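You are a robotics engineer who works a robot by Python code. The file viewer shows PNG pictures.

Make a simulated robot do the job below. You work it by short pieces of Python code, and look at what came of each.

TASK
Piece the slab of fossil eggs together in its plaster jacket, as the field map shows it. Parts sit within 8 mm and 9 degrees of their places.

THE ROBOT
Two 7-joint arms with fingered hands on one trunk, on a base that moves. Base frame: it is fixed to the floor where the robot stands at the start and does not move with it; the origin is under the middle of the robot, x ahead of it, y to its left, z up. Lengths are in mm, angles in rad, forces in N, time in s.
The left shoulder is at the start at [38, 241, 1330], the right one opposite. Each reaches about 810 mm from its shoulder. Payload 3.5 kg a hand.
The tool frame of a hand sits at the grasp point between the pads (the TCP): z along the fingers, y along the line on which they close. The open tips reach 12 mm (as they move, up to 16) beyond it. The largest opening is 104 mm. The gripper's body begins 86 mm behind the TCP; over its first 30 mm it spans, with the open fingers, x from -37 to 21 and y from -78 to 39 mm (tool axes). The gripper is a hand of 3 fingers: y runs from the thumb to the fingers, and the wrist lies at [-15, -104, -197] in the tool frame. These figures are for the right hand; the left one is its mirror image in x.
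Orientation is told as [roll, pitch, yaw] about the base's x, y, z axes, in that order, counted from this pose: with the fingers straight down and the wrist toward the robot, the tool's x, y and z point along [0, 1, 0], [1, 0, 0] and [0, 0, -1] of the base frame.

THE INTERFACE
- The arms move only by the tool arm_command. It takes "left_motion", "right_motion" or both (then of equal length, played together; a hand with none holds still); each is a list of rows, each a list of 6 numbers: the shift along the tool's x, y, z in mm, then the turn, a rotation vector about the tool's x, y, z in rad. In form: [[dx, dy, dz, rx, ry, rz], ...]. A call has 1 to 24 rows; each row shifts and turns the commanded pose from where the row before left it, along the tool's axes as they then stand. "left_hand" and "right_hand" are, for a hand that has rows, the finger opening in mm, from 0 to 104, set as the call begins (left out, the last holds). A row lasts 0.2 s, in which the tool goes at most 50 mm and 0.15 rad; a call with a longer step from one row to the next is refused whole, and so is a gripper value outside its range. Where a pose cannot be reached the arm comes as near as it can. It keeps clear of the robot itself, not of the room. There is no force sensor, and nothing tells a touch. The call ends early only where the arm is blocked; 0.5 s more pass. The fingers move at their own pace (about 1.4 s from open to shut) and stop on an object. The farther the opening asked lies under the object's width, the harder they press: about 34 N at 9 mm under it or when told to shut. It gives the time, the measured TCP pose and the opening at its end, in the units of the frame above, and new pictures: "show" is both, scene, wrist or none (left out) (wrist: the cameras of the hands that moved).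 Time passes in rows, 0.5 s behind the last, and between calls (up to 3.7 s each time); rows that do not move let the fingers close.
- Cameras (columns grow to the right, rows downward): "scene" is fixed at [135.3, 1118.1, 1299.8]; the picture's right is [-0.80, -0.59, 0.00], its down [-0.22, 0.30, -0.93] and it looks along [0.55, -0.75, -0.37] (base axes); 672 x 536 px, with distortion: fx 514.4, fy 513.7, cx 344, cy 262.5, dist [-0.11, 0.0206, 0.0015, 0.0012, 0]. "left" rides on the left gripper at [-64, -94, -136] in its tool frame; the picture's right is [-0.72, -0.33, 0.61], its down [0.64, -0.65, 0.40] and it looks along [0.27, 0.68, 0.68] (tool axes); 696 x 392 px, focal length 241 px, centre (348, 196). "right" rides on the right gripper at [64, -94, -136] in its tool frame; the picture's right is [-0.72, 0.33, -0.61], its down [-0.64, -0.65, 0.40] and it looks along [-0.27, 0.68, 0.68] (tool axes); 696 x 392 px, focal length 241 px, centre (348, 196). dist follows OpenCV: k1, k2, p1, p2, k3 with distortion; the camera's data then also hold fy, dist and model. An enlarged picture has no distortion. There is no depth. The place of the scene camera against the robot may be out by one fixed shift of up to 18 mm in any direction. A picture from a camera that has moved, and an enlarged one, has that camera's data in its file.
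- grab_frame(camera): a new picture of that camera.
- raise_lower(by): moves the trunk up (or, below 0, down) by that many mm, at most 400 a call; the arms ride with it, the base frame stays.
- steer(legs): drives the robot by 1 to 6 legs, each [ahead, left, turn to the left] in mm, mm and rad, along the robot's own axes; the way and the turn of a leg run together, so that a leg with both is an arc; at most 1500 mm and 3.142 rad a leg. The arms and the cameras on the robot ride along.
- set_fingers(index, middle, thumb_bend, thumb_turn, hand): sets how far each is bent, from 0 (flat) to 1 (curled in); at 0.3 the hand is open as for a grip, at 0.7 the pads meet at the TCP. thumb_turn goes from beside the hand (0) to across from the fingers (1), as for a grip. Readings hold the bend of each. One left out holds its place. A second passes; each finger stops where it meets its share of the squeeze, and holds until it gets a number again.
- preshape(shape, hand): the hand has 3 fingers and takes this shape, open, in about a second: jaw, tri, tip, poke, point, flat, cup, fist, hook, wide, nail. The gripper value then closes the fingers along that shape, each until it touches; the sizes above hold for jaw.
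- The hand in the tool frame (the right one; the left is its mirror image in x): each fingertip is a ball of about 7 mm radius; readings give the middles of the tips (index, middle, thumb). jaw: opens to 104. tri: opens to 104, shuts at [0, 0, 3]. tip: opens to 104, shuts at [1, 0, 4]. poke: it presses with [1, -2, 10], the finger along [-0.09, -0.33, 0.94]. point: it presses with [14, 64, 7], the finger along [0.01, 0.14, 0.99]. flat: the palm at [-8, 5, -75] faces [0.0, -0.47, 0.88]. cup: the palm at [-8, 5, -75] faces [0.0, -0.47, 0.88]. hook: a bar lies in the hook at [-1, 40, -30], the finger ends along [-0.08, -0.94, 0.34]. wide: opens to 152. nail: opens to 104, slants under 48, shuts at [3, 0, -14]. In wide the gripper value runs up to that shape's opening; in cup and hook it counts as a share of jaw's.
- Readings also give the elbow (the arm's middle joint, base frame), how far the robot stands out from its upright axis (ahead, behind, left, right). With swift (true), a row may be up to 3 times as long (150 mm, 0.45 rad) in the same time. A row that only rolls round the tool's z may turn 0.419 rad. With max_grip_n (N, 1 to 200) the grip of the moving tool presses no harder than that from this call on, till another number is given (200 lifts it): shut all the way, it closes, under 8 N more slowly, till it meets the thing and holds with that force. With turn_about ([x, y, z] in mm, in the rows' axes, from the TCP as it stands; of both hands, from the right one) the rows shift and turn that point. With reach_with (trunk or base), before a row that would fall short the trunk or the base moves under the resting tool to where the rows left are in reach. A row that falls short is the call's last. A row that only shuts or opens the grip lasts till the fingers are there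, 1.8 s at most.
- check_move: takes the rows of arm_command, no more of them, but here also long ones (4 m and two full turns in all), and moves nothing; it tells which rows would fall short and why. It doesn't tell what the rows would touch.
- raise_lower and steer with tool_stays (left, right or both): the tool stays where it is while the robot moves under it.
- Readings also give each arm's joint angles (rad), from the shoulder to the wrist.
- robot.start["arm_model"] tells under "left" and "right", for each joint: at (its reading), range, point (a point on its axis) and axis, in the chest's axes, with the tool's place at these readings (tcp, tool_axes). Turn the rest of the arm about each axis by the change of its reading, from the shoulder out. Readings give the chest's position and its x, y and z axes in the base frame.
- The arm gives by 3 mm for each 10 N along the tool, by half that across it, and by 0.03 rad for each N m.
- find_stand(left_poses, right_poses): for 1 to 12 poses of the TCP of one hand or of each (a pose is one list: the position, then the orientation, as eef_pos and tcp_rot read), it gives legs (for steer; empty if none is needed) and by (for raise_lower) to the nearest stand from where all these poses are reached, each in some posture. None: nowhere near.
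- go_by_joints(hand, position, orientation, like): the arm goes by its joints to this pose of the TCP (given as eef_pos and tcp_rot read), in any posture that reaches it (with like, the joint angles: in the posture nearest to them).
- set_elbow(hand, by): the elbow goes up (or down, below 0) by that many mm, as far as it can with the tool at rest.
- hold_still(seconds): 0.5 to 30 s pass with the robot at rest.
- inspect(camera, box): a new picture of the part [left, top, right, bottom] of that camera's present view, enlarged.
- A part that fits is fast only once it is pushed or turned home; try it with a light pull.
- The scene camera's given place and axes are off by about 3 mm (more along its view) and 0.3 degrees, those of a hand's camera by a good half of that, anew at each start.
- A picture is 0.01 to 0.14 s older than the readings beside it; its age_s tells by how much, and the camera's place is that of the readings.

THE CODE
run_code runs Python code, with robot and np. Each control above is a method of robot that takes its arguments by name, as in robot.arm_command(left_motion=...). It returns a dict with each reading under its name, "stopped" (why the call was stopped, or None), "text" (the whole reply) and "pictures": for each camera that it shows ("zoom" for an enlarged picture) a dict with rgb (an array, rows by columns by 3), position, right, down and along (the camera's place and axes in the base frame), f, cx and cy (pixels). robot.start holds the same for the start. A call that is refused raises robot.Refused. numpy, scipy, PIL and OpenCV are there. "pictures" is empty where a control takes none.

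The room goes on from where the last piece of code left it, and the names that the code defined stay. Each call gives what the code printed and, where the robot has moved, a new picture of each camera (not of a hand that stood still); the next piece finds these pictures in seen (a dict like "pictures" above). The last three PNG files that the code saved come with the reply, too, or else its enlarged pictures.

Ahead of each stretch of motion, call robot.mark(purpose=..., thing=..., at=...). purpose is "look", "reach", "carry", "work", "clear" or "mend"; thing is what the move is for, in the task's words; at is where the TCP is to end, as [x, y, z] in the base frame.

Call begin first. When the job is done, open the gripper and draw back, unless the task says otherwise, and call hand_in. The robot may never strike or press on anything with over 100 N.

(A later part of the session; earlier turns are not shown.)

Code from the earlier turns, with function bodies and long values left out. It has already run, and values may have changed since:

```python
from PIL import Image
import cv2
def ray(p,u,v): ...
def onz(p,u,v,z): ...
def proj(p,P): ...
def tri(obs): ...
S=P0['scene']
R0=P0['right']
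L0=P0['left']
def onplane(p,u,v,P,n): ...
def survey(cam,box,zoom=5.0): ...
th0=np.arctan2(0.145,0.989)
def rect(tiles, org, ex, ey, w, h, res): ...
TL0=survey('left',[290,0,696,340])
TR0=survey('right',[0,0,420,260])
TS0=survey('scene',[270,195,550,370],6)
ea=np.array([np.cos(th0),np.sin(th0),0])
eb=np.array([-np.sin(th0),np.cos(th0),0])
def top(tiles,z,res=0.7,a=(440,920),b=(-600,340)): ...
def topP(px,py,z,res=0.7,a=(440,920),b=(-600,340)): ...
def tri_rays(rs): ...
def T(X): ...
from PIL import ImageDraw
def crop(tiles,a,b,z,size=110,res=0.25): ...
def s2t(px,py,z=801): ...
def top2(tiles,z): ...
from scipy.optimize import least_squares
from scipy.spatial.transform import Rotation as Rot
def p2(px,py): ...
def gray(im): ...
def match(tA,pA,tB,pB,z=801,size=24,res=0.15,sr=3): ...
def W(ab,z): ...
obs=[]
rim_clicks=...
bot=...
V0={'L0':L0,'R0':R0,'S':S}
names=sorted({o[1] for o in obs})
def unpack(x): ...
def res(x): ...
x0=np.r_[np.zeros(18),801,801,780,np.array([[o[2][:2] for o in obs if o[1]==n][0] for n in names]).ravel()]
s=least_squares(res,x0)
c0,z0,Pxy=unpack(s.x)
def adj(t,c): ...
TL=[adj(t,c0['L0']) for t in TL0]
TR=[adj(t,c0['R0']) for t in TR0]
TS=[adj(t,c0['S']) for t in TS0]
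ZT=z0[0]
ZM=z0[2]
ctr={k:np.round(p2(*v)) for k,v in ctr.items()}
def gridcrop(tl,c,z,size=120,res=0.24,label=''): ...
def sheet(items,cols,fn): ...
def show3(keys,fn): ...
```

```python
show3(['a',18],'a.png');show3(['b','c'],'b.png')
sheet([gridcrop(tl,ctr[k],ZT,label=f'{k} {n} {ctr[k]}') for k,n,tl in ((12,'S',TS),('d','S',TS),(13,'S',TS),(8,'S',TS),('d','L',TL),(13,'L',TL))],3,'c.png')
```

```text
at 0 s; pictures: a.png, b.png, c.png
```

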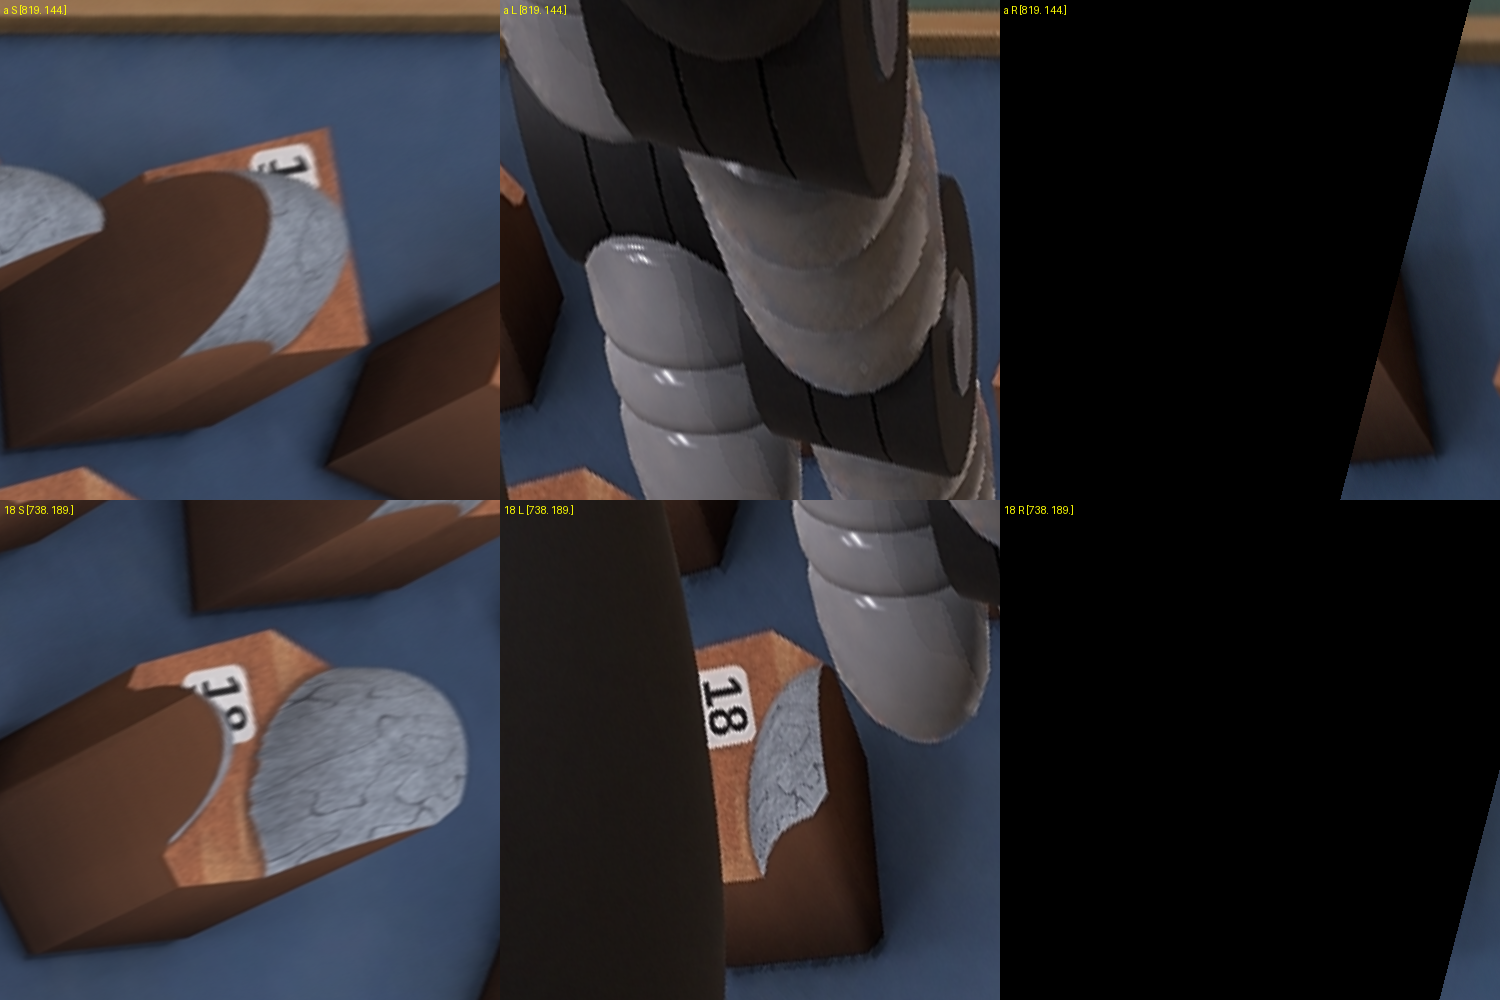

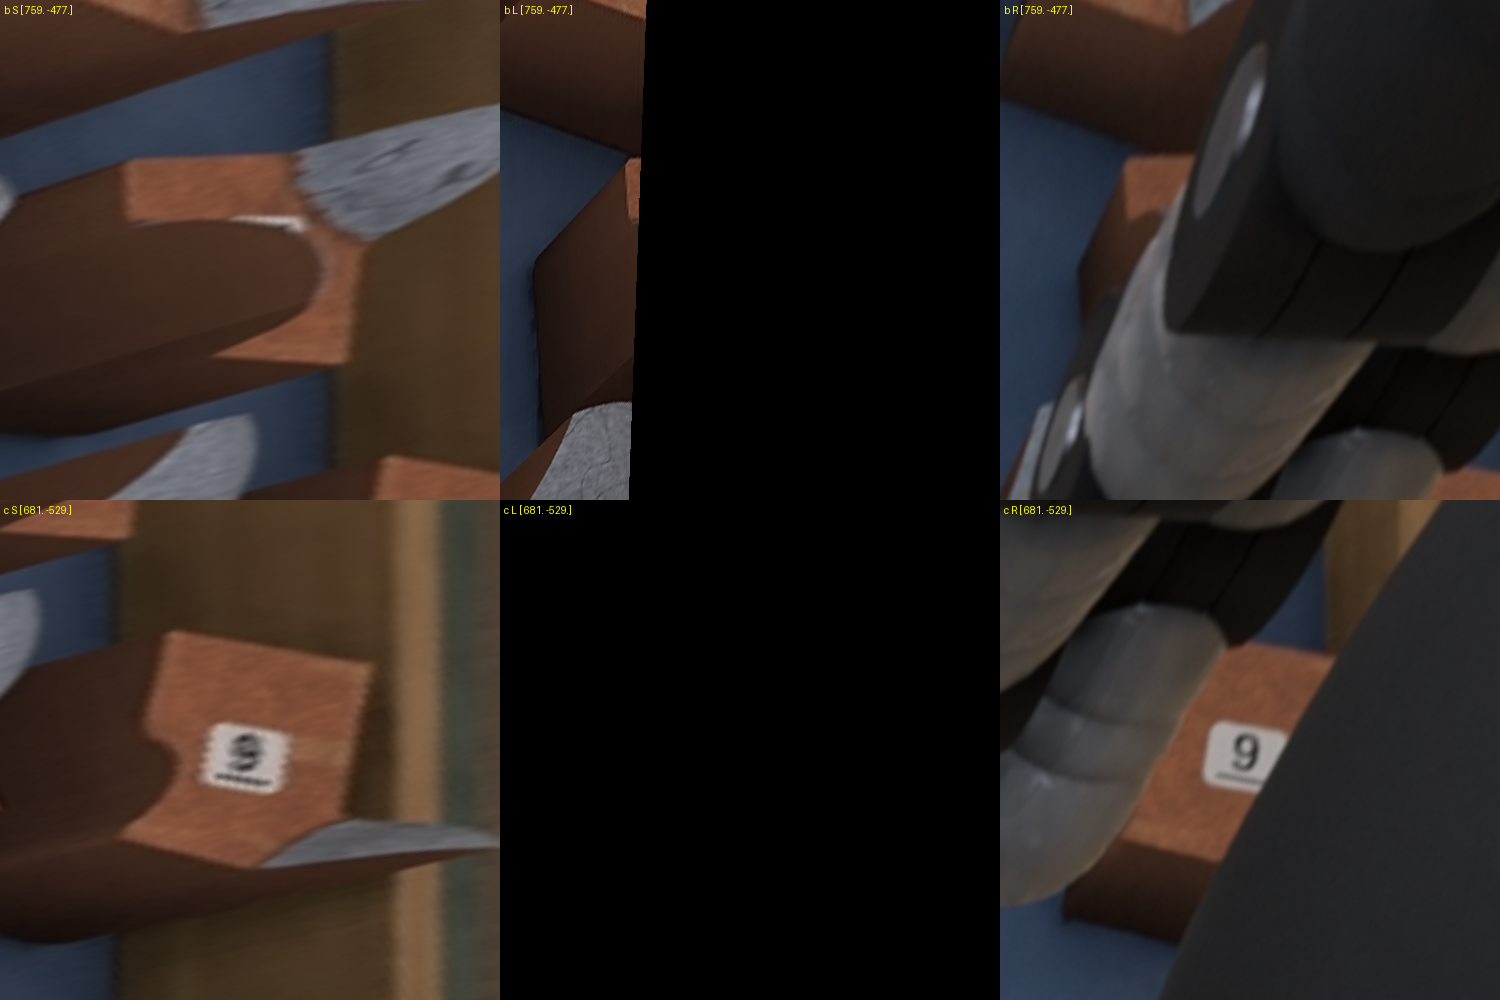

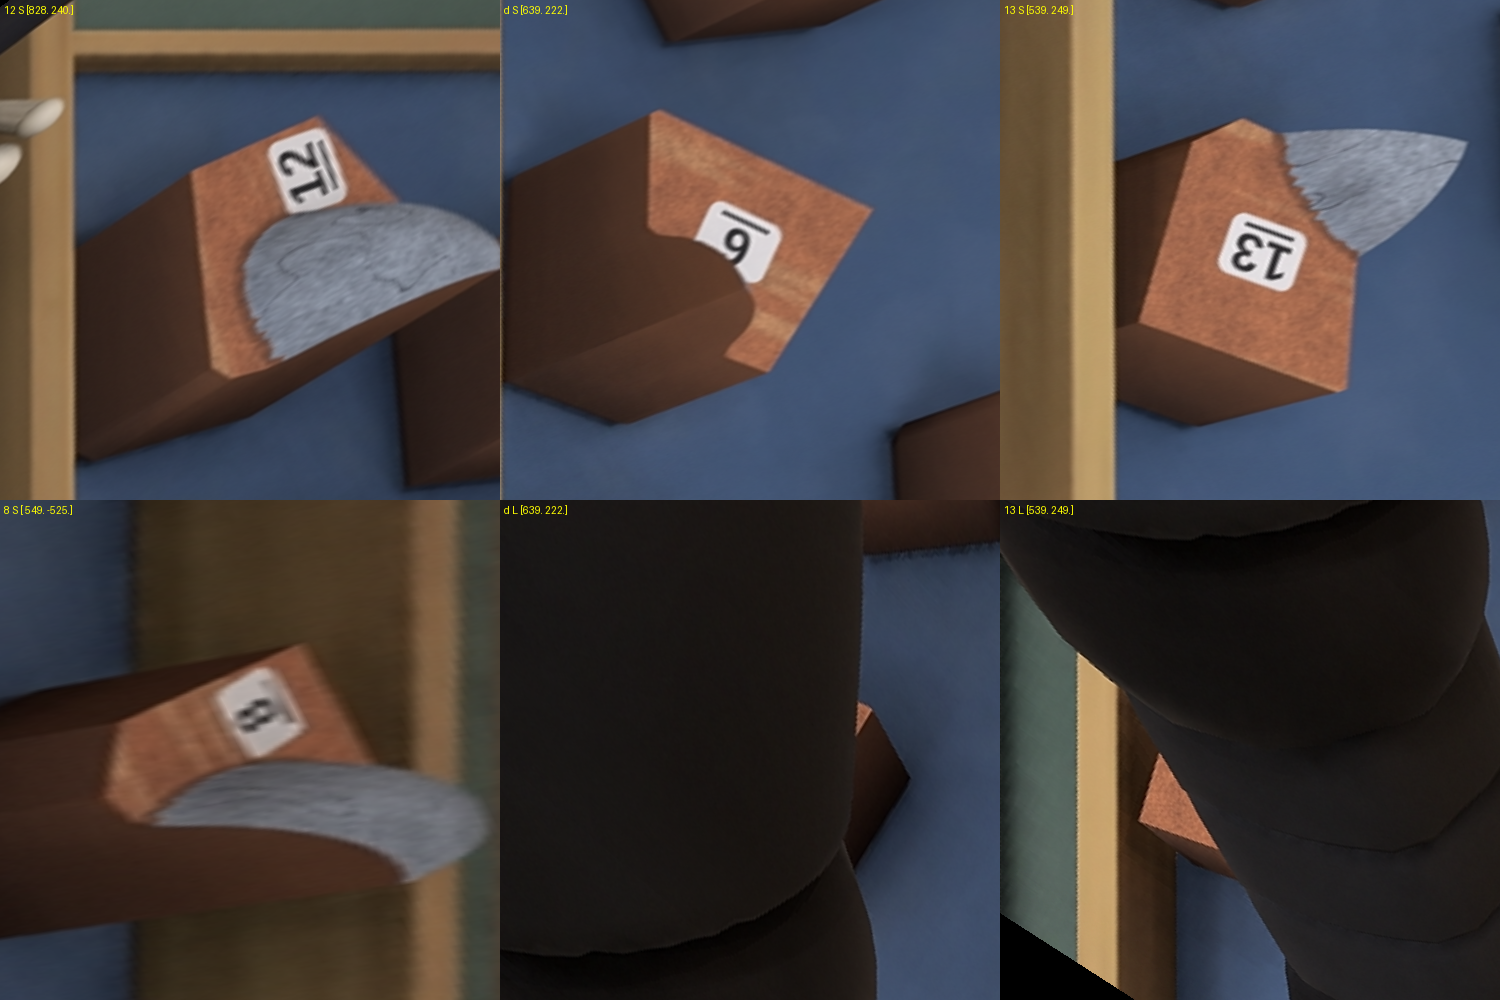

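```python
CP={'S':TS[0]['position'],'L':TL[0]['position'],'R':TR[0]['position']}
def c2ab(k,i,j,size=120,res=0.24): return np.array([ctr[k][0]+size/2-j*res,ctr[k][1]+size/2-i*res])
def vert(k,v):
    if isinstance(v,dict):
        X,e=tri_rays([(CP[n],W(c2ab(k,*q),ZT)) for n,q in v.items()]);return T(X)[:2],X[2]-ZT
    if len(v)==3:
        o=CP[v[0]];d=W(c2ab(k,*v[1:]),ZT)-o;return T(o+d*(ZM-o[2])/d[2])[:2],0
    return c2ab(k,*v),0
raw={
1:([(106,283),('L',318,467),(390,240),(362,168),dict(S=(365,57),L=(228,42),R=(195,38)),dict(S=(220,127),L=(145,115),R=(127,100))],(-47,-23)),
5:([(147,140),(133,366),('L',313,468),(379,308),(326,162)],(-3,51)),
16:([(117,231),(250,377),(323,358),(391,207),dict(S=(445,55),L=(317,42),R=(283,36)),dict(S=(300,90),L=(213,80),R=(190,77))],(40,27)),
3:([(234,105),(130,272),(353,384),dict(L=(423,102),R=(390,97))],(27,-45)),
14:([(130,324),(158,360),(353,367),(376,168),(364,154),dict(S=(352,92),L=(275,79),R=(253,73))],(2,-50)),
2:([(215,133),(93,286),dict(S=(460,366),L=(351,351),R=(316,347)),(402,267)],(-42,-32)),
20:([(243,109),(152,349),dict(L=(361,312),R=(340,312)),dict(L=(387,197),R=(356,193))],(-48,17)),
10:([(150,104),(146,112),(161,332),(256,403),(374,268),dict(S=(464,123),L=(326,116),R=(294,112))],(41,31)),
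11:([(113,303),(288,387),(346,362),(368,190),dict(S=(365,82),L=(247,70),R=(216,66))],(-48,-16)),
15:([(104,204),(104,240),(241,385),(402,215),dict(S=(408,106),L=(341,99),R=(321,96))],(-34,35)),
4:([(142,201),(112,308),(258,358),(345,300),(378,143),(303,120)],(15,-48)),
17:([(131,358),(392,311),(275,140),dict(S=(362,103),L=(248,90))],(-43,-25)),
'a':([(330,128),(144,175),('S',7,451),(368,344)],(10,50)),
18:([(273,130),(136,166),(118,240),(180,386),dict(S=(437,322),L=(312,315)),dict(S=(463,300),L=(328,293)),(335,168)],(10,55)),
'c':([(172,131),(124,334),(250,367),(335,360),(372,163)],(55,7)),
'b':([(125,160),(135,345),(347,363),(375,150)],(50,0)),
12:([(318,117),(191,172),(213,368),(229,378),(420,320),(420,230)],(-20,-48)),
'd':([(160,110),(150,114),(145,325),(268,373),(373,208)],(-46,-22)),
13:([(243,119),(192,141),(139,323),(346,392),(360,180)],(-48,-17)),
8:([(305,143),(116,220),(104,296),(135,322),(330,410),(400,320)],(-23,-42))}
NM={'a':19,'b':7,'c':9,'d':6}
def R2(t): return np.array([[np.cos(t),-np.sin(t)],[np.sin(t),np.cos(t)]])
# plan coordinates: X = -b (to the right), Y = a (away from the robot)
def XY(ab): ab=np.array(ab);return np.stack([-ab[...,1],ab[...,0]],-1)
def area(P): x,y=P.T;return 0.5*np.sum(x*np.roll(y,-1)-y*np.roll(x,-1))
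def cen(P):
    x,y=P.T;c=x*np.roll(y,-1)-y*np.roll(x,-1);return np.array([np.sum((x+np.roll(x,-1))*c),np.sum((y+np.roll(y,-1))*c)])/(3*c.sum())
PC={}
for k,(vs,d) in raw.items():
    vv=[vert(k,v) for v in vs];P=XY([v[0] for v in vv]);th=np.arctan2(-d[1],d[0]);c=cen(P)
    PC[NM.get(k,k)]=dict(c=c,th=th,poly=(P-c)@R2(th),key=k)
    print(NM.get(k,k),round(area(P)),c,round(np.degrees(th)),[round(v[1]) for v in vv])
print(sum(area(p['poly']) for p in PC.values()))
JK=XY([p2(*q) for q in [(657,333),(555,421),(555,607),(616,678),(933,678),(1019,579),(1019,387),(966,333)]]);print(JK,area(JK))
def upright(tl,k,size=100,res=0.35):
    p=PC[k];ex2=R2(p['th'])@[1,0];ey2=R2(p['th'])@[0,-1]
    f=lambda q: ea*q[1]-eb*q[0]
    org=f(p['c']-ex2*size/2-ey2*size/2)+[0,0,ZT]
    im=Image.fromarray(rect(tl,org,f(ex2),f(ey2),size,size,res));d=ImageDraw.Draw(im)
    Q=[(size/2/res+x/res,size/2/res-y/res) for x,y in p['poly']];d.line(Q+Q[:1],fill=(0,255,0));d.text((3,3),str(k),fill=(255,255,0))
    n=len(Q)
    for i in range(n):
        e=p['poly'][(i+1)%n]-p['poly'][i];m=(np.array(Q[i])+Q[(i+1)%n])/2;nn=np.array([e[1],e[0]])/np.linalg.norm(e)
        d.text(tuple(m+nn*14-[16,5]),f'{np.linalg.norm(e):.0f}@{np.degrees(np.arctan2(e[1],e[0]))%180:.0f}',fill=(255,255,255))
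    return im
sheet([upright(TL if k in(1,5,16,3,14,2,20,10,11,15) else TS,k) for k in range(1,21)],5,'a.png')
```

```text
1 2579 [-50.2 797.3] 154 [0, 0, 0, 0, 14, 8]
5 2640 [ 43.8 803.9] -93 [0, 0, 0, 0, 0]
16 2494 [165.3 795.1] -34 [0, 0, 0, 0, 14, 10]
3 2276 [268.9 826.8] 59 [0, 0, 0, 14]
14 2387 [388.1 858. ] 88 [0, 0, 0, 0, 0, 10]
2 2583 [359.9 782.7] 143 [0, 0, 14, 0]
20 2009 [-69.1 702.1] -160 [0, 0, 9, 14]
10 2592 [-125.4  576. ] -37 [0, 0, 0, 0, 0, 14]
11 2489 [348.5 633.7] 162 [0, 0, 0, 0, 14]
15 2396 [382.9 545. ] -134 [0, 0, 0, 0, 9]
4 2374 [459.6 839.2] 73 [0, 0, 0, 0, 0, 0]
17 1971 [434.4 679.7] 150 [0, 0, 0, 14]
19 2354 [-143.2  818. ] -79 [0, 0, 0, 0]
18 2678 [-191.2  735.6] -80 [0, 0, 0, 0, 13, 14, 0]
9 2545 [528.9 680.5] -7 [0, 0, 0, 0, 0]
7 2650 [476.6 758.5] 0 [0, 0, 0, 0]
12 2449 [-228.   827.7] 113 [0, 0, 0, 0, 0, 0]
6 2151 [-225.3  640.6] 154 [0, 0, 0, 0, 0]
13 2396 [-246.5  537.8] 160 [0, 0, 0, 0, 0]
8 2713 [526.6 542.5] 119 [0, 0, 0, 0, 0, 0]
48724.54071474866
[[ 64.2 730.2]
 [  3.  677.4]
 [  3.  565.8]
 [ 39.6 523.2]
 [229.8 523.2]
 [281.4 582.6]
 [281.4 697.8]
 [249.6 730.2]] 53185.860000000015
at 0 s; pictures: a.png
```

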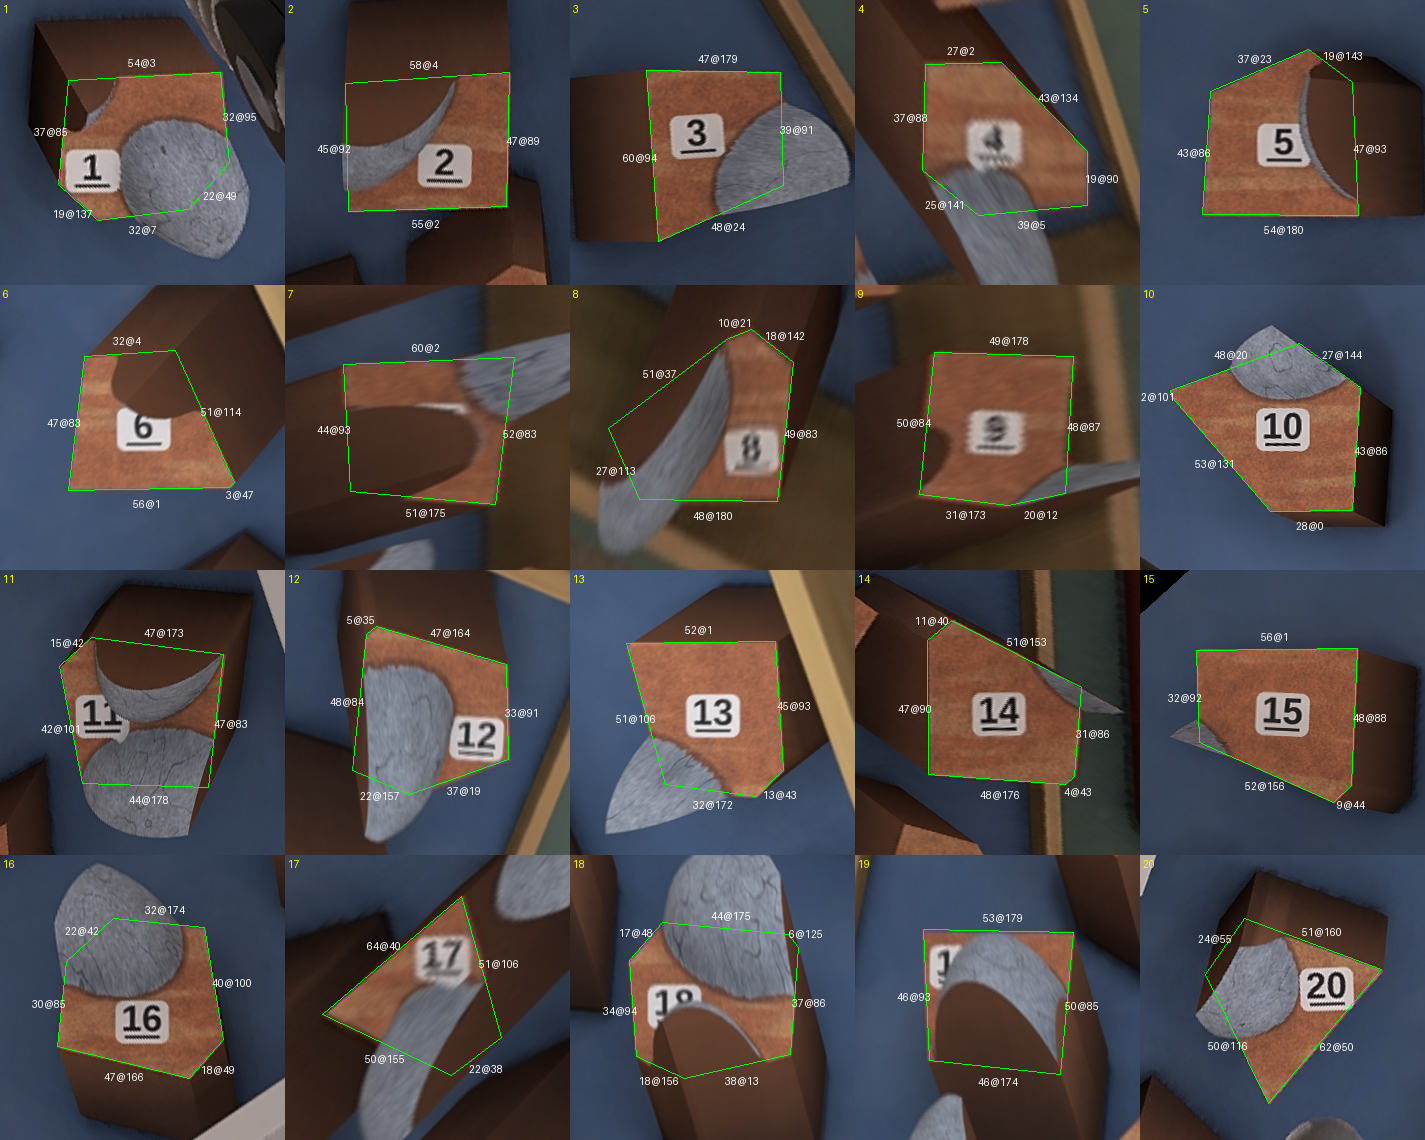

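```python
AM=robot.start['arm_model']
R00=np.array([[0,1,0],[1,0,0],[0,0,-1.]]).T
def rpy2R(r): return Rot.from_euler('xyz',r).as_matrix()@R00
def R2rpy(R): return Rot.from_matrix(R@R00.T).as_euler('xyz')
def rod(k,t):
    K=np.array([[0,-k[2],k[1]],[k[2],0,-k[0]],[-k[1],k[0],0]]);return np.eye(3)+np.sin(t)*K+(1-np.cos(t))*K@K
MD={}
for h in AM:
    m=AM[h];ax=np.array(m['axis'],float);ax/=np.linalg.norm(ax,axis=1)[:,None]
    U,_,Vt=np.linalg.svd(np.array(m['tool_axes']).T)
    MD[h]=dict(q0=np.array(m['at']),ax=ax,pt=np.array(m['point'],float),tcp=np.array(m['tcp'],float),R=U@Vt,lo=np.array(m['range'])[:,0],hi=np.array(m['range'])[:,1])
def fk(h,q):
    m=MD[h];R=np.eye(3);t=np.zeros(3);axs=[];pts=[]
    for i in range(7):
        axs.append(R@m['ax'][i]);pts.append(R@m['pt'][i]+t)
        Ri=rod(m['ax'][i],q[i]-m['q0'][i]);t=t+R@(m['pt'][i]-Ri@m['pt'][i]);R=R@Ri
    return R@m['tcp']+t,R@m['R'],np.array(axs),np.array(pts)
for h in MD:
    p,R,ax,pt=fk(h,np.zeros(7));print(h,p,'\n',np.round(ax,2).tolist(),'\n',pt.tolist().__repr__()[:0],np.round(pt).tolist(),np.round(R,2).tolist())
def pose(a,b,z,yawdeg): return list(W((a,b),z))+[0,0,th0+np.radians(yawdeg)]
for lp,rp in [([pose(828,228,810,0),pose(540,246,810,0),pose(700,-250,830,-90),pose(550,-50,830,0)],[pose(858,-388,810,0),pose(545,-525,810,-30),pose(700,-40,830,90),pose(550,-150,830,0)]),
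 ([pose(828,228,810,-90),pose(828,228,810,90),pose(540,246,810,90),pose(700,-100,830,-90)],[pose(858,-388,810,90),pose(858,-388,810,-90),pose(545,-525,810,-90),pose(700,-40,830,90)])]:
    r=robot.find_stand(left_poses=lp,right_poses=rp);print(r['text'])
```

```text
left [ -15.3  225.4 -800.3] 
 [[0.0, -1.0, 0.0], [1.0, 0.0, 0.0], [-0.0, 0.0, 1.0], [-0.0, -1.0, 0.0], [-0.0, 0.0, 1.0], [-0.0, -1.0, 0.0], [-0.0, 0.0, 1.0]] 
  [[20.0, 174.0, 0.0], [20.0, 240.0, 0.0], [20.0, 241.0, -91.0], [49.0, 240.0, -302.0], [20.0, 241.0, -391.0], [20.0, 240.0, -580.0], [20.0, 240.0, -635.0]] [[0.0, 0.8, -0.6], [1.0, -0.0, 0.0], [-0.0, -0.6, -0.8]]
right [ -15.3 -225.3 -800.4] 
 [[0.0, -1.0, 0.0], [-1.0, 0.0, 0.0], [0.0, 0.0, -1.0], [0.0, -1.0, -0.0], [0.0, 0.0, -1.0], [-0.0, -1.0, -0.0], [0.0, 0.0, -1.0]] 
  [[20.0, -174.0, 0.0], [20.0, -240.0, 0.0], [20.0, -241.0, -90.0], [49.0, -241.0, -302.0], [20.0, -240.0, -391.0], [20.0, -240.0, -580.0], [20.0, -240.0, -635.0]] [[0.0, 0.8, -0.6], [1.0, -0.0, 0.0], [0.0, -0.6, -0.8]]
legs: None
by: None
legs: None
by: None
at 0 s; pictures: scene
```

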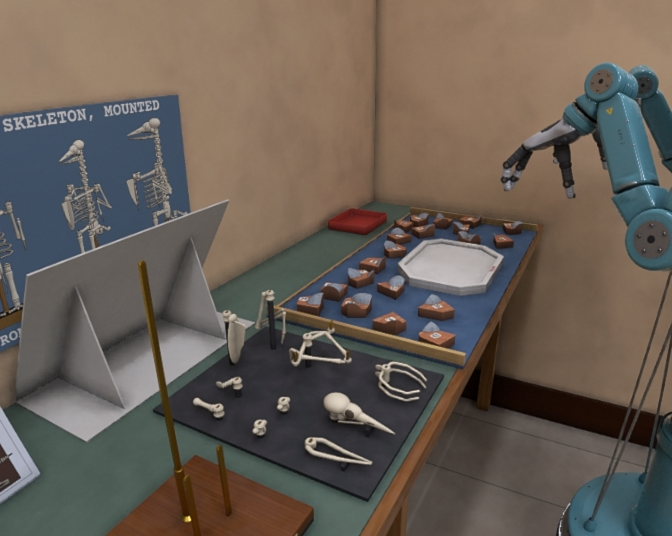

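```python
for z in (810,700,600,500):
  for a in (600,750,850):
    r=robot.find_stand(right_poses=[[a,-240,z,0,0,0]]);print(z,a,r['legs'],r['by'])
r=robot.check_move(right_motion=[[0,300,260,0,0,0]]);print(r['text'])
r=robot.check_move(right_motion=[[0,400,260,0,0,0]]);print(r['text'])
r=robot.check_move(right_motion=[[0,500,260,0,0,0]]);print(r['text'])
```

```text
810 600 [] -200.0
810 750 [[75.0, 0.0, 0.0]] -300.0
810 850 [[150.0, 0.0, 0.0]] -300.0
700 600 [] -200.0
700 750 [[75.0, 0.0, 0.0]] -300.0
700 850 [[150.0, 0.0, 0.0]] -400.0
600 600 [] -300.0
600 750 [[75.0, 0.0, 0.0]] -400.0
600 850 [[150.0, 0.0, 0.0]] -400.0
500 600 [] -400.0
500 750 [[75.0, 0.0, 0.0]] -400.0
500 850 [[150.0, 0.0, 0.0], [0.0, 0.0, 0.262]] -400.0
right hand would fall short: row 1 (row 1: the arm is stretched; short by 58.0 mm and 0.0 rad; the last pose is in reach with the trunk moved by -200.0 mm; with reach_with the robot looks for a place from which the rows are in reach)
right fingertips at the last pose, as now bent (base frame): [[749.0, -222.0, 805.0], [750.0, -239.0, 804.0], [632.0, -228.0, 806.0]]
right hand would fall short: row 1 (row 1: the arm is stretched; short by 144.0 mm and 0.0 rad; the last pose is in reach with the trunk moved by -350.0 mm; with reach_with the robot looks for a place from which the rows are in reach)
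right fingertips at the last pose, as now bent (base frame): [[849.0, -222.0, 805.0], [850.0, -239.0, 804.0], [732.0, -228.0, 806.0]]
right hand would fall short: row 1 (row 1: the arm is stretched; short by 234.0 mm and 0.0 rad; no clear posture reaches the last pose from here; it does with the base 200.0 mm ahead and 0.0 to the left and the trunk moved by -150.0; with reach_with the robot looks for a place from which the rows are in reach)
right fingertips at the last pose, as now bent (base frame): [[949.0, -222.0, 805.0], [950.0, -239.0, 804.0], [832.0, -228.0, 806.0]]
at 0 s; pictures: scene
```

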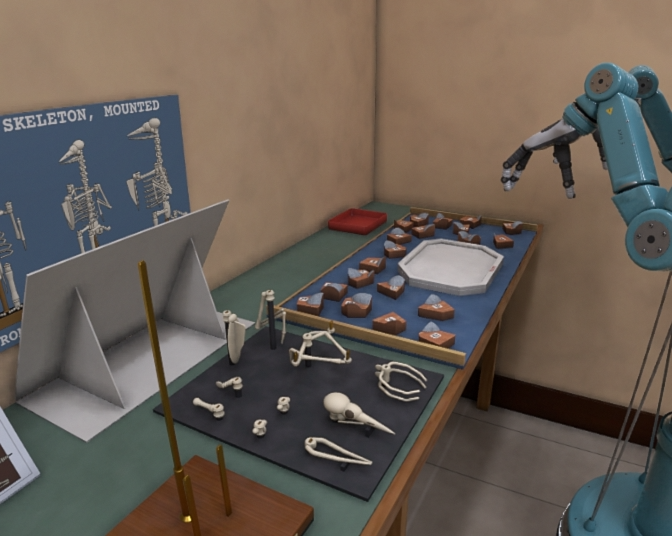

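```python
def Ry(t):
    c,s=np.cos(t),np.sin(t);z=np.zeros_like(c);o=np.ones_like(c);return np.moveaxis(np.array([[c,z,s],[z,o,z],[-s,z,c]]),(0,1),(-2,-1))
def Rz(t):
    c,s=np.cos(t),np.sin(t);z=np.zeros_like(c);o=np.ones_like(c);return np.moveaxis(np.array([[c,-s,z],[s,c,z],[z,z,o]]),(0,1),(-2,-1))
KZ={}
for h in MD:
    p,R,ax,pt=fk(h,np.zeros(7));sg=1 if h=='left' else -1
    Sh=np.array([20,240.5*sg,0]);Wr=np.array([20,240.5*sg,-580.3])
    KZ[h]=dict(S=Sh,sg=sg,R=R,wt=R.T@(Wr-p))
    print(KZ[h]['wt'])
U_=np.array([29,0,-302.]);F_=np.array([-29,0,-278.3])
PH=np.radians(np.arange(-180,180,3.))
def ik(h,p,R,ch):
    # ch=(chest pos, chest R); returns q (n,7), elbow (n,3) in base frame for all swivels
    k=KZ[h];sg=k['sg'];cp,cR=ch
    Rc=cR.T@R;w=cR.T@(p+R@k['wt']-cp)-k['S'];d=np.linalg.norm(w)
    lu,lf=np.linalg.norm(U_),np.linalg.norm(F_)
    c=(d*d-lu*lu-lf*lf)/(2*lu*lf)
    if abs(c)>=1: return np.zeros((0,7)),np.zeros((0,3))
    q4=np.arccos(c)+np.arctan2(29,302)+np.arctan2(29,278.3)
    w0=U_+Ry(np.array(-q4))@F_;u0=w0/d;u=w/d
    n0=np.array([0,1.,0]);B0=np.stack([u0,n0,np.cross(u0,n0)],1)
    n=np.cross(u,[0,0,-1.]);n=n/np.linalg.norm(n);m=np.cross(u,n)
    N=np.cos(PH)[:,None]*n+np.sin(PH)[:,None]*m
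    B=np.stack([np.tile(u,(len(PH),1)),N,np.cross(u,N)],2);Rs=B@B0.T
    # Rs=Ry(-q1) Rx(sg q2) Rz(sg q3)
    b=np.arcsin(np.clip(-Rs[:,1,2],-1,1));a=np.arctan2(Rs[:,0,2],Rs[:,2,2]);g=np.arctan2(Rs[:,1,0],Rs[:,1,1])
    Rw=np.swapaxes(Rs@Ry(np.array(-q4)),1,2)@Rc@k['R'].T
    # Rw=Rz(sg q5) Ry(-q6) Rz(sg q7)
    be=np.arccos(np.clip(Rw[:,2,2],-1,1));al=np.arctan2(Rw[:,1,2],Rw[:,0,2]);ga=np.arctan2(Rw[:,2,1],-Rw[:,2,0])
    wrap=lambda x:(x+np.pi)%(2*np.pi)-np.pi
    out=[]
    for (A,Bb,G) in ((a,b,g),(wrap(a+np.pi),np.where(b*sg>0,sg*np.pi-b,-sg*np.pi-b),wrap(g+np.pi))):
        for (x,y,z) in ((al,be,ga),(wrap(al+np.pi),-be,wrap(ga+np.pi))):
            out.append(np.stack([-A,sg*Bb,sg*G,np.full_like(a,q4),sg*x,-y,sg*z],1))
    E=(Rs@U_+k['S'])@cR.T+cp
    return np.concatenate(out),np.tile(E,(4,1))
def margin(h,q): return np.minimum(q-MD[h]['lo'],MD[h]['hi']-q).min(-1)
def chest(r): return np.array(r['chest position']),np.array(r['chest axes']).T
st=robot.start
for h in MD:
    q,E=ik(h,np.array(st[h+'_eef_pos']),rpy2R(st[h+'_tcp_rot']),chest(st));i=np.argmin(np.abs(q-st[h+'_joint angles']).sum(1));print(np.round(q[i],2).tolist(),st[h+'_joint angles'],E[i],st[h+'_elbow'])
def Rt(yawdeg): return rpy2R([0,0,th0+np.radians(yawdeg)])
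def mkchest(a0,b0,z,fx=45,pitch=0.15,head=0):
    R=Rz(np.array(th0+head))@Ry(np.array(pitch));return W((a0,b0),z)+Rz(np.array(th0+head))@[fx,0,0],R
def yawmap(h,a,b,z,ch,mg=0.08,branch=None):
    s=''
    for y in range(-180,181,15):
        q,E=ik(h,W((a,b),z),Rt(y),ch)
        ok=(margin(h,q)>mg)&(E[:,2]>880)&(q[:,1]<1.57)&(q[:,3]>0.45) if len(q) else np.zeros(0,bool)
        n=(ok&(q[:,5]<0)).any();p=(ok&(q[:,5]>0)).any()
        s+=('#' if n and p else 'n' if n else 'p' if p else '.')+('|' if y in(-105,-15,75) else '')
    return s
for zc in (1250,1150,1050):
    ch=mkchest(200,-145,zc);print('chest z',zc)
    for h,l in (('left',[(828,228),(538,246),(797,50),(700,-40),(700,-250),(550,-40),(550,-250)]),('right',[(858,-388),(839,-460),(542,-526),(795,-165),(700,-40),(700,-250),(550,-40),(550,-250)])):
        for a,b in l: print(h[0],a,b,'\t',yawmap(h,a,b,815,ch))
```

```text
[  15.1 -104.2 -197. ]
[ -15.2 -104.3 -197. ]
[0.38, 0.09, -0.52, 2.32, -0.09, -2.0, 0.48] [0.363, 0.07, -0.511, 2.325, -0.112, -1.998, 0.459] [ 157.9  252.9 1052.5] [153.4, 246.5, 1054.1]
[0.25, 0.29, -0.13, 2.43, 0.21, -1.93, 0.32] [0.248, 0.262, -0.113, 2.428, 0.199, -1.937, 0.291] [ 122.6 -321.5 1050.9] [120.8, -314.3, 1049.2]
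chest z 1250
l 828 228 	 ......|....##|######|.......
l 538 246 	 ######|######|#nnn##|#######
l 797 50 	 ......|.#####|######|.......
l 700 -40 	 ...###|######|######|###....
l 700 -250 	 ......|######|##....|.......
l 550 -40 	 ######|####nn|######|p######
l 550 -250 	 .#####|######|###...|.......
r 858 -388 	 ......|...###|###...|.......
r 839 -460 	 ......|..####|###...|.......
r 542 -526 	 ######|###nnn|######|#######
r 795 -165 	 ......|...###|#####.|.......
r 700 -40 	 ......|.....#|######|#......
r 700 -250 	 ....##|######|######|####...
r 550 -40 	 ......|....##|######|######.
r 550 -250 	 ######|p#####|#nn###|#######
chest z 1150
l 828 228 	 ......|...###|######|#......
l 538 246 	 ######|######|#...##|##pp###
l 797 50 	 ......|######|######|#......
l 700 -40 	 ######|######|######|##ppp##
l 700 -250 	 .....#|######|###...|.......
l 550 -40 	 ######|####..|.###pp|#######
l 550 -250 	 ######|######|##....|......#
r 858 -388 	 ......|.#####|####..|.......
r 839 -460 	 ......|######|#####.|.......
r 542 -526 	 ###ppp|###...|######|#######
r 795 -165 	 ......|..####|######|#......
r 700 -40 	 ......|....##|######|##.....
r 700 -250 	 ##ppp#|######|######|#######
r 550 -40 	 #.....|.....#|######|#######
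r 550 -250 	 ######|#pp###|...###|#######
chest z 1050
l 828 228 	 ......|..####|######|##.....
l 538 246 	 ######|######|......|##pp###
l 797 50 	 .....#|######|######|##.....
l 700 -40 	 ######|######|######|##ppp##
l 700 -250 	 ....##|######|###...|.......
l 550 -40 	 ######|#n....|..####|#######
l 550 -250 	 ######|######|##....|......#
r 858 -388 	 ......|.#####|#####.|.......
r 839 -460 	 ......|######|#####.|.......
r 542 -526 	 ###ppp|#.....|.#####|#######
r 795 -165 	 ......|..####|######|#......
r 700 -40 	 ......|....##|######|###....
r 700 -250 	 ##ppp#|######|######|#######
r 550 -40 	 #.....|.....#|######|#######
r 550 -250 	 ######|#####.|.....n|#######
at 0 s; pictures: none, as the robot has not moved
```

```python
LAY=[[17,13,19,9,4],[14,16,11,7,2],[3,12,18,1,15],[10,5,8,6,20]]
def clip(P,n,d):
    # keep n.x<=d
    s=P@n-d;out=[]
    for i in range(len(P)):
        j=(i+1)%len(P)
        if s[i]<=0: out.append(P[i])
        if s[i]*s[j]<0: out.append(P[i]+(P[j]-P[i])*s[i]/(s[i]-s[j]))
    return np.array(out)
def lines(P):
    e=np.roll(P,-1,0)-P;n=np.stack([e[:,1],-e[:,0]],1);n/=np.linalg.norm(n,axis=1)[:,None]+1e-12;return n,(n*P).sum(1)
IDS=[k for row in LAY for k in row]
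def cells(seeds,JN,JD,g):
    out={}
    for i,k in enumerate(IDS):
        P=seeds[i]+np.array([[-70,-70],[70,-70],[70,70],[-70,70.]])
        for n,d in zip(JN,JD): P=clip(P,n,d-g/2)
        for j in range(20):
            v=seeds[j]-seeds[i];L=np.linalg.norm(v)
            if j!=i and L<110: P=clip(P,v/L,(v/L)@(seeds[i]+seeds[j])/2-g/2)
        out[k]=P
    return out
JN0,JD0=lines(JK)
good={k:list(range(len(PC[k]['poly']))) for k in PC}
good[4]=[0,1,2,4,5];good[17]=[0,1,3];good[18]=[0,1,3,4,5];good[9]=[0,1,4];good[7]=[];good[12]=[0,1,2,3];good[6]=[0,1,3,4];good[13]=[0,1,2,3];good[8]=[0,1,2]
seeds0=np.array([[3+278*(c+.5)/5,730-207*(r+.5)/4] for r in range(4) for c in range(5)])
def resV(x,g=None):
    seeds=x[:40].reshape(20,2);C=cells(seeds,JN0,JD0-x[40],x[41]);r=[]
    for i,k in enumerate(IDS):
        t=x[42+3*i:45+3*i];Q=PC[k]['poly'][good[k]]@R2(t[2]/50).T+t[:2]
        for q in Q:
            d=C[k]-q;r+=list(d[np.argmin((d**2).sum(1))])
        r+=[t[2]*0.3]+list((t[:2]-cen(C[k]))*0.1)
    r+=list((seeds-seeds0).ravel()*0.01)
    return np.array(r)
C=cells(seeds0,JN0,JD0-3,1.2)
x0=np.r_[seeds0.ravel(),3,1.2,np.array([np.r_[cen(C[k]),0] for k in IDS]).ravel()]
sV=least_squares(resV,x0,loss='soft_l1',f_scale=1.0,max_nfev=60)
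xv=sV.x;print(xv[40:42],np.sqrt(np.mean(sV.fun**2)),np.median(np.abs(sV.fun)))
CELL=cells(xv[:40].reshape(20,2),JN0,JD0-xv[40],xv[41])
import matplotlib;matplotlib.use('Agg');import matplotlib.pyplot as plt
fig,ax=plt.subplots(figsize=(14,10))
cl=lambda P:np.vstack([P,P[:1]]).T
ax.plot(*cl(JK),'k')
for i,k in enumerate(IDS):
    t=xv[42+3*i:45+3*i];Q=PC[k]['poly']@R2(t[2]/50).T+t[:2];ax.plot(*cl(CELL[k]),'g',lw=1);ax.plot(*Q[good[k]].T,'r.');ax.text(*cen(CELL[k]),f'{k} {np.degrees(t[2]/50):.1f}')
ax.plot(*xv[:40].reshape(20,2).T,'b+');ax.set_aspect('equal');plt.tight_layout();plt.savefig('a.png',dpi=90);plt.close()
```

```text
Traceback (most recent call last):
  File "code20", line 38, in <module>
    sV=least_squares(resV,x0,loss='soft_l1',f_scale=1.0,max_nfev=60)
  File "code20", line 28, in resV
    seeds=x[:40].reshape(20,2);C=cells(seeds,JN0,JD0-x[40],x[41]);r=[]
                                 ~~~~~^^^^^^^^^^^^^^^^^^^^^^^^^^^
  File "code20", line 17, in cells
    for n,d in zip(JN,JD): P=clip(P,n,d-g/2)
                             ~~~~^^^^^^^^^^^
  File "code20", line 4, in clip
    s=P@n-d;out=[]
      ~^~
ValueError: matmul: Input operand 1 has a mismatch in its core dimension 0, with gufunc signature (n?,k),(k,m?)->(n?,m?) (size 2 is different from 0)
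at 0 s; pictures: none, as the robot has not moved
```

```python
sV=least_squares(lambda d:resV(x0+d),np.zeros_like(x0),loss='soft_l1',f_scale=1.0,max_nfev=60,diff_step=None)
xv=x0+sV.x;print(xv[40:42],np.sqrt(np.mean(sV.fun**2)),np.median(np.abs(sV.fun)))
CELL=cells(xv[:40].reshape(20,2),JN0,JD0-xv[40],xv[41])
import matplotlib;matplotlib.use('Agg');import matplotlib.pyplot as plt
fig,ax=plt.subplots(figsize=(14,10))
cl=lambda P:np.vstack([P,P[:1]]).T
ax.plot(*cl(JK),'k')
for i,k in enumerate(IDS):
    t=xv[42+3*i:45+3*i];Q=PC[k]['poly']@R2(t[2]/50).T+t[:2];ax.plot(*cl(CELL[k]),'g',lw=1);ax.plot(*Q[good[k]].T,'r.');ax.text(*cen(CELL[k]),f'{k} {np.degrees(t[2]/50):.1f}')
ax.plot(*xv[:40].reshape(20,2).T,'b+');ax.set_aspect('equal');plt.tight_layout();plt.savefig('a.png',dpi=90);plt.close()
```

```text
[2.1 1.3] 0.5476949996982026 0.12769274452002932
Traceback (most recent call last):
  File "code21", line 4, in <module>
    import matplotlib;matplotlib.use('Agg');import matplotlib.pyplot as plt
    ^^^^^^^^^^^^^^^^^
ModuleNotFoundError: No module named 'matplotlib'
at 0 s; pictures: none, as the robot has not moved
```

```python
def XY2W(q,z): q=np.array(q,float);return q[...,1:2]*ea-q[...,0:1]*eb+np.array([0,0,z])
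def W2XY(P): P=np.array(P,float);return np.stack([-P@eb,P@ea],-1)
GOAL={k:cen(CELL[k]) for k in IDS};POLY={k:CELL[k]-GOAL[k] for k in IDS};POSE={}
for i,k in enumerate(IDS):
    t=xv[42+3*i:45+3*i];th=PC[k]['th']-t[2]/50
    POSE[k]=np.r_[PC[k]['c']+R2(th)@(GOAL[k]-t[:2]),th]
def mosaic(src,res=0.22,X0=-5,Y0=738,w=295,h=223):
    im=np.zeros((int(h/res),int(w/res),3),np.uint8)
    for k in IDS:
        tl=src(k);R=R2(POSE[k][2]);org=XY2W(POSE[k][:2]+R@(np.array([X0,Y0])-GOAL[k]),ZT)
        I=rect(tl,org,XY2W(R@[1,0],0),XY2W(R@[0,-1],0),w,h,res)
        m=np.zeros(im.shape[:2],np.uint8);cv2.fillPoly(m,[np.round(((CELL[k]-[X0,Y0])*[1,-1]/res)).astype(np.int32)],1);im[m>0]=I[m>0]
    cv2.polylines(im,[np.round(((JK-[X0,Y0])*[1,-1]/res)).astype(np.int32)],True,(255,255,255))
    return im
Image.fromarray(mosaic(lambda k:TL if k in(1,5,16,3,14,2,20,10,11,15) else TS)).save('a.png')
for i,k in enumerate(IDS):
    t=xv[42+3*i:45+3*i];Q=PC[k]['poly'][good[k]]@R2(t[2]/50).T+t[:2]
    print(k,GOAL[k],round(np.degrees(t[2]/50),1),np.array([np.linalg.norm(CELL[k]-q,axis=1).min() for q in Q]))
```

```text
17 [ 51.1 689.3] 0.0 [0.3 0.4 0.3]
13 [ 94.3 702.5] -0.6 [0.4 0.6 0.4 0.3]
19 [144.3 704.5] 0.3 [1.  0.9 0.3 0.5]
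9 [196.3 701. ] 1.4 [0.2 0.3 0.5]
4 [248.3 702.5] 1.4 [0.2 1.3 7.2 1.6 0.7]
14 [ 30.1 650.8] 0.1 [0.3 0.2 0.2 0.1 0.3 0.2]
16 [ 87.8 647.1] 0.5 [0.4 0.4 0.6 0.1 0.3 0.5]
11 [139.1 656. ] -0.6 [0.3 0.8 0.7 1.1 0.2]
7 [192.2 649.5] -0.0 []
2 [249.2 656.1] 1.2 [0.7 0.8 1.5 0.2]
3 [ 27.1 601.6] -3.8 [0.7 0.2 0.5 0.5]
12 [ 78.2 599.8] 3.9 [0.2 0.1 0.2 0.2]
18 [135.1 604.5] 0.6 [0.4 0.3 0.4 0.3 0.2]
1 [193.2 601. ] 0.5 [0.2 0.4 0.1 0.1 1.6 0.7]
15 [253.2 607.4] 2.7 [0.1 0.4 0.2 0.2 0.5]
10 [ 45.5 554.6] 0.1 [1.1 1.1 0.2 0.1 0.3 0.4]
5 [ 99.1 551.1] 0.2 [0.4 0.3 0.4 0.2 0.2]
8 [150.6 553.4] -0.8 [0.7 0.9 0.3]
6 [198.5 547.5] -0.4 [0.4 0.3 0.4 0.1]
20 [237.2 566.4] -1.0 [0.2 0.1 0.3 0.6]
at 0 s; pictures: a.png
```

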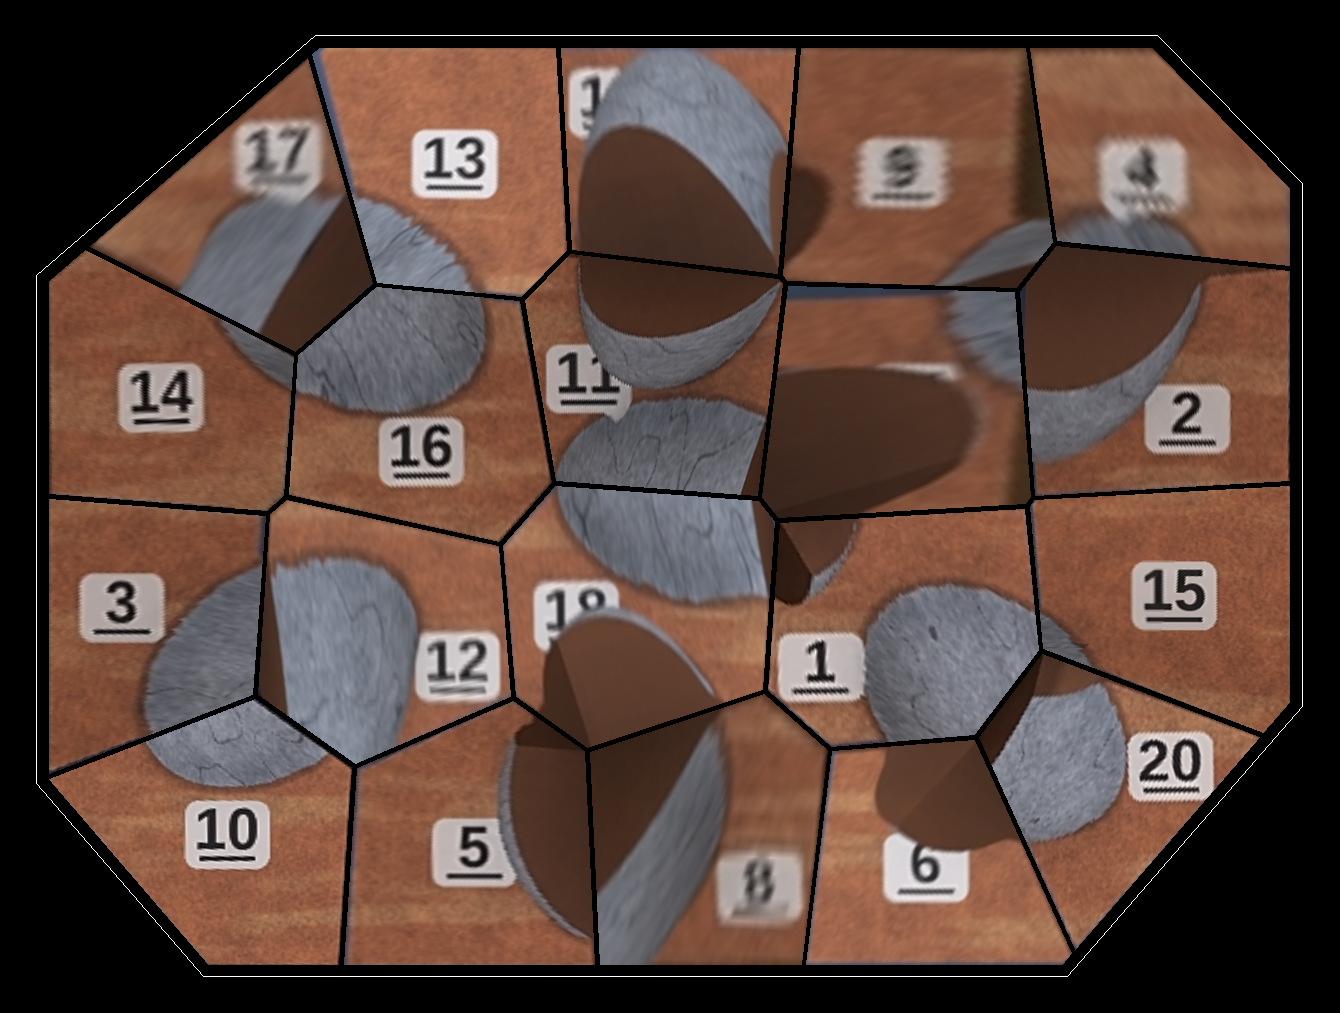

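```python
def m2(px,py): return np.array([-5+px*0.22,738-py*0.22])
EGG=[(m2(345,303),32.5,24,-15),(m2(688,228),30,23,75),(m2(1075,310),30,23,10),(m2(708,500),33.5,22.5,-5),(m2(280,672),32.5,23,35),(m2(618,812),31,23,100),(m2(995,715),32,24,-45)]
def eggh(P):
    P=np.atleast_2d(P);h=np.zeros(len(P))
    for c,a,b,t in EGG:
        q=(P-c)@R2(np.radians(t));h=np.maximum(h,14.5*np.sqrt(np.clip(1-(q[:,0]/a)**2-(q[:,1]/b)**2,0,1)))
    return h
def inside(P,poly,m=0):
    n,d=lines(poly);return ((np.atleast_2d(P)@n.T-d)<=m).all(1)
def rayhit(poly,o,u):
    n,d=lines(poly);den=n@u;t=np.where(den>1e-6,(d-n@o)/np.where(den>1e-6,den,1),1e9);i=np.argmin(t);p=o+u*t[i]
    return p,n[i],min(np.linalg.norm(p-poly[i]),np.linalg.norm(p-poly[(i+1)%len(poly)]))
def contacts(poly,psi,s,h,R=7):
    # psi: hand yaw in plan (0: fingers toward +Y); s: shift of the TCP along tool x from the centroid
    y=R2(psi)@[0,1];x=R2(psi)@[-1,0];m=1 if h=='right' else -1
    n,d=lines(poly);out=[]
    for xo,sg in ((6*m,1),(-11*m,1),(0,-1)):
        o=x*(s+xo);u=y*sg;den=n@u
        if ((n@o-d)>0).any(): return None
        t=np.where(den>1e-6,(d+R-n@o)/np.where(den>1e-6,den,1),1e9);i=np.argmin(t);c=o+u*t[i];p=c-R*n[i]
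        e=poly[(i+1)%len(poly)]-poly[i];L=np.linalg.norm(e);v=(p-poly[i])@e/L
        out.append((c,np.degrees(np.arctan2(u[0]*n[i][1]-u[1]*n[i][0],u@n[i])),min(v,L-v),i,t[i]))
    return out
def grasps(k,h,amax=15,mg=3):
    poly=POLY[k];G=[]
    for deg in range(-180,180,3):
        for s in np.arange(-14,14.1,2):
            c=contacts(poly,np.radians(deg),s,h)
            if c is None: continue
            if min(q[2] for q in c)<mg or c[0][3]!=c[1][3] or abs(c[0][1])>4 or abs(c[2][1])>amax+8 or abs(c[2][1]-c[0][1])>amax+8: continue
            G.append(dict(k=k,h=h,psi=deg,s=s,balls=np.array([q[0] for q in c]),skew=c[2][1]-c[0][1],fa=c[0][1],mg=min(q[2] for q in c),faces=(c[0][3],c[2][3]),w=(c[0][4]+c[1][4])/2+c[2][4]-14))
    return G
GR={(k,h):grasps(k,h) for k in IDS for h in MD}
for k in IDS:
    d={}
    for g in GR[k,'right']: d.setdefault(g['faces'],[]).append(g)
    print(k,'th',round(np.degrees(POSE[k][2])),[(int(np.median([g['psi'] for g in v])),f"skew {v[0]['skew']:.0f}",f"s {min(g['s'] for g in v):.0f}..{max(g['s'] for g in v):.0f}",f"w {np.mean([g['w'] for g in v]):.0f}") for f,v in d.items()])
```

```text
17 th 150 [(40, 'skew 1', 's -8..8', 'w 47')]
13 th 161 [(-87, 'skew 13', 's -8..14', 'w 49'), (0, 'skew -6', 's -8..14', 'w 53'), (105, 'skew -13', 's -12..12', 'w 48'), (174, 'skew 6', 's 0..10', 'w 54')]
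19 th -79 [(-93, 'skew 8', 's -10..14', 'w 49'), (0, 'skew -7', 's -12..14', 'w 47'), (93, 'skew -8', 's -10..12', 'w 49'), (174, 'skew 7', 's -8..14', 'w 47')]
9 th -9 [(-1, 'skew 2', 's -14..14', 'w 52'), (-82, 'skew -12', 's -6..14', 'w 55'), (0, 'skew -2', 's -10..14', 'w 52'), (87, 'skew 12', 's -10..10', 'w 55')]
4 th 71 [(1, 'skew -6', 's 14..14', 'w 43'), (177, 'skew 6', 's -6..-6', 'w 44')]
14 th 88 [(-94, 'skew 4', 's -6..2', 'w 53'), (-24, 'skew 23', 's -8..8', 'w 46'), (90, 'skew -4', 's -6..12', 'w 53'), (174, 'skew -23', 's -6..14', 'w 45')]
16 th -34 [(-81, 'skew -14', 's -6..12', 'w 54'), (-6, 'skew -7', 's -6..4', 'w 51'), (87, 'skew 14', 's 4..8', 'w 56'), (168, 'skew 7', 's -10..12', 'w 51')]
11 th 162 [(-96, 'skew 17', 's -12..10', 'w 52'), (-6, 'skew 3', 's -12..12', 'w 49'), (99, 'skew -17', 's -6..12', 'w 52'), (177, 'skew -3', 's -6..14', 'w 49')]
7 th 0 [(-177, 'skew -5', 's -14..14', 'w 49'), (-85, 'skew -11', 's -8..12', 'w 55'), (0, 'skew 5', 's -12..14', 'w 49'), (84, 'skew 11', 's -10..12', 'w 55')]
2 th 141 [(-177, 'skew -9', 's -14..14', 'w 51'), (-90, 'skew 4', 's -10..12', 'w 58'), (-6, 'skew 9', 's -14..14', 'w 51'), (96, 'skew -4', 's -6..14', 'w 58')]
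3 th 63 [(-93, 'skew 4', 's -2..14', 'w 46'), (90, 'skew -4', 's -14..14', 'w 46')]
12 th 109 [(-84, 'skew -9', 's -4..6', 'w 53'), (-15, 'skew -23', 's 4..14', 'w 49'), (87, 'skew 9', 's -10..6', 'w 53'), (147, 'skew 23', 's 0..2', 'w 53')]
18 th -80 [(-165, 'skew -22', 's -4..12', 'w 52'), (-93, 'skew 9', 's -2..8', 'w 58'), (-3, 'skew 22', 's -10..2', 'w 52'), (94, 'skew -9', 's -2..8', 'w 57')]
1 th 153 [(-174, 'skew -1', 's -4..4', 'w 49'), (-84, 'skew -9', 's 4..14', 'w 57'), (3, 'skew 1', 's -12..14', 'w 49'), (87, 'skew 9', 's -6..0', 'w 58')]
15 th -137 [(-90, 'skew 5', 's -8..14', 'w 56'), (96, 'skew -5', 's -10..0', 'w 56')]
10 th -37 [(-36, 'skew -14', 's 0..4', 'w 50'), (21, 'skew -21', 's 0..14', 'w 54'), (132, 'skew 14', 's -14..2', 'w 49')]
5 th -94 [(-87, 'skew -7', 's -14..12', 'w 52'), (87, 'skew 7', 's -4..14', 'w 53')]
8 th 119 [(-177, 'skew 18', 's -10..8', 'w 55'), (-96, 'skew 10', 's -12..12', 'w 49'), (18, 'skew -18', 's -6..10', 'w 55'), (93, 'skew -10', 's -8..14', 'w 48')]
6 th 155 [(-177, 'skew 5', 's -12..8', 'w 48'), (3, 'skew -5', 's 2..10', 'w 48')]
20 th -160 [(-130, 'skew 4', 's -8..10', 'w 47')]
at 0 s; pictures: none, as the robot has not moved
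```

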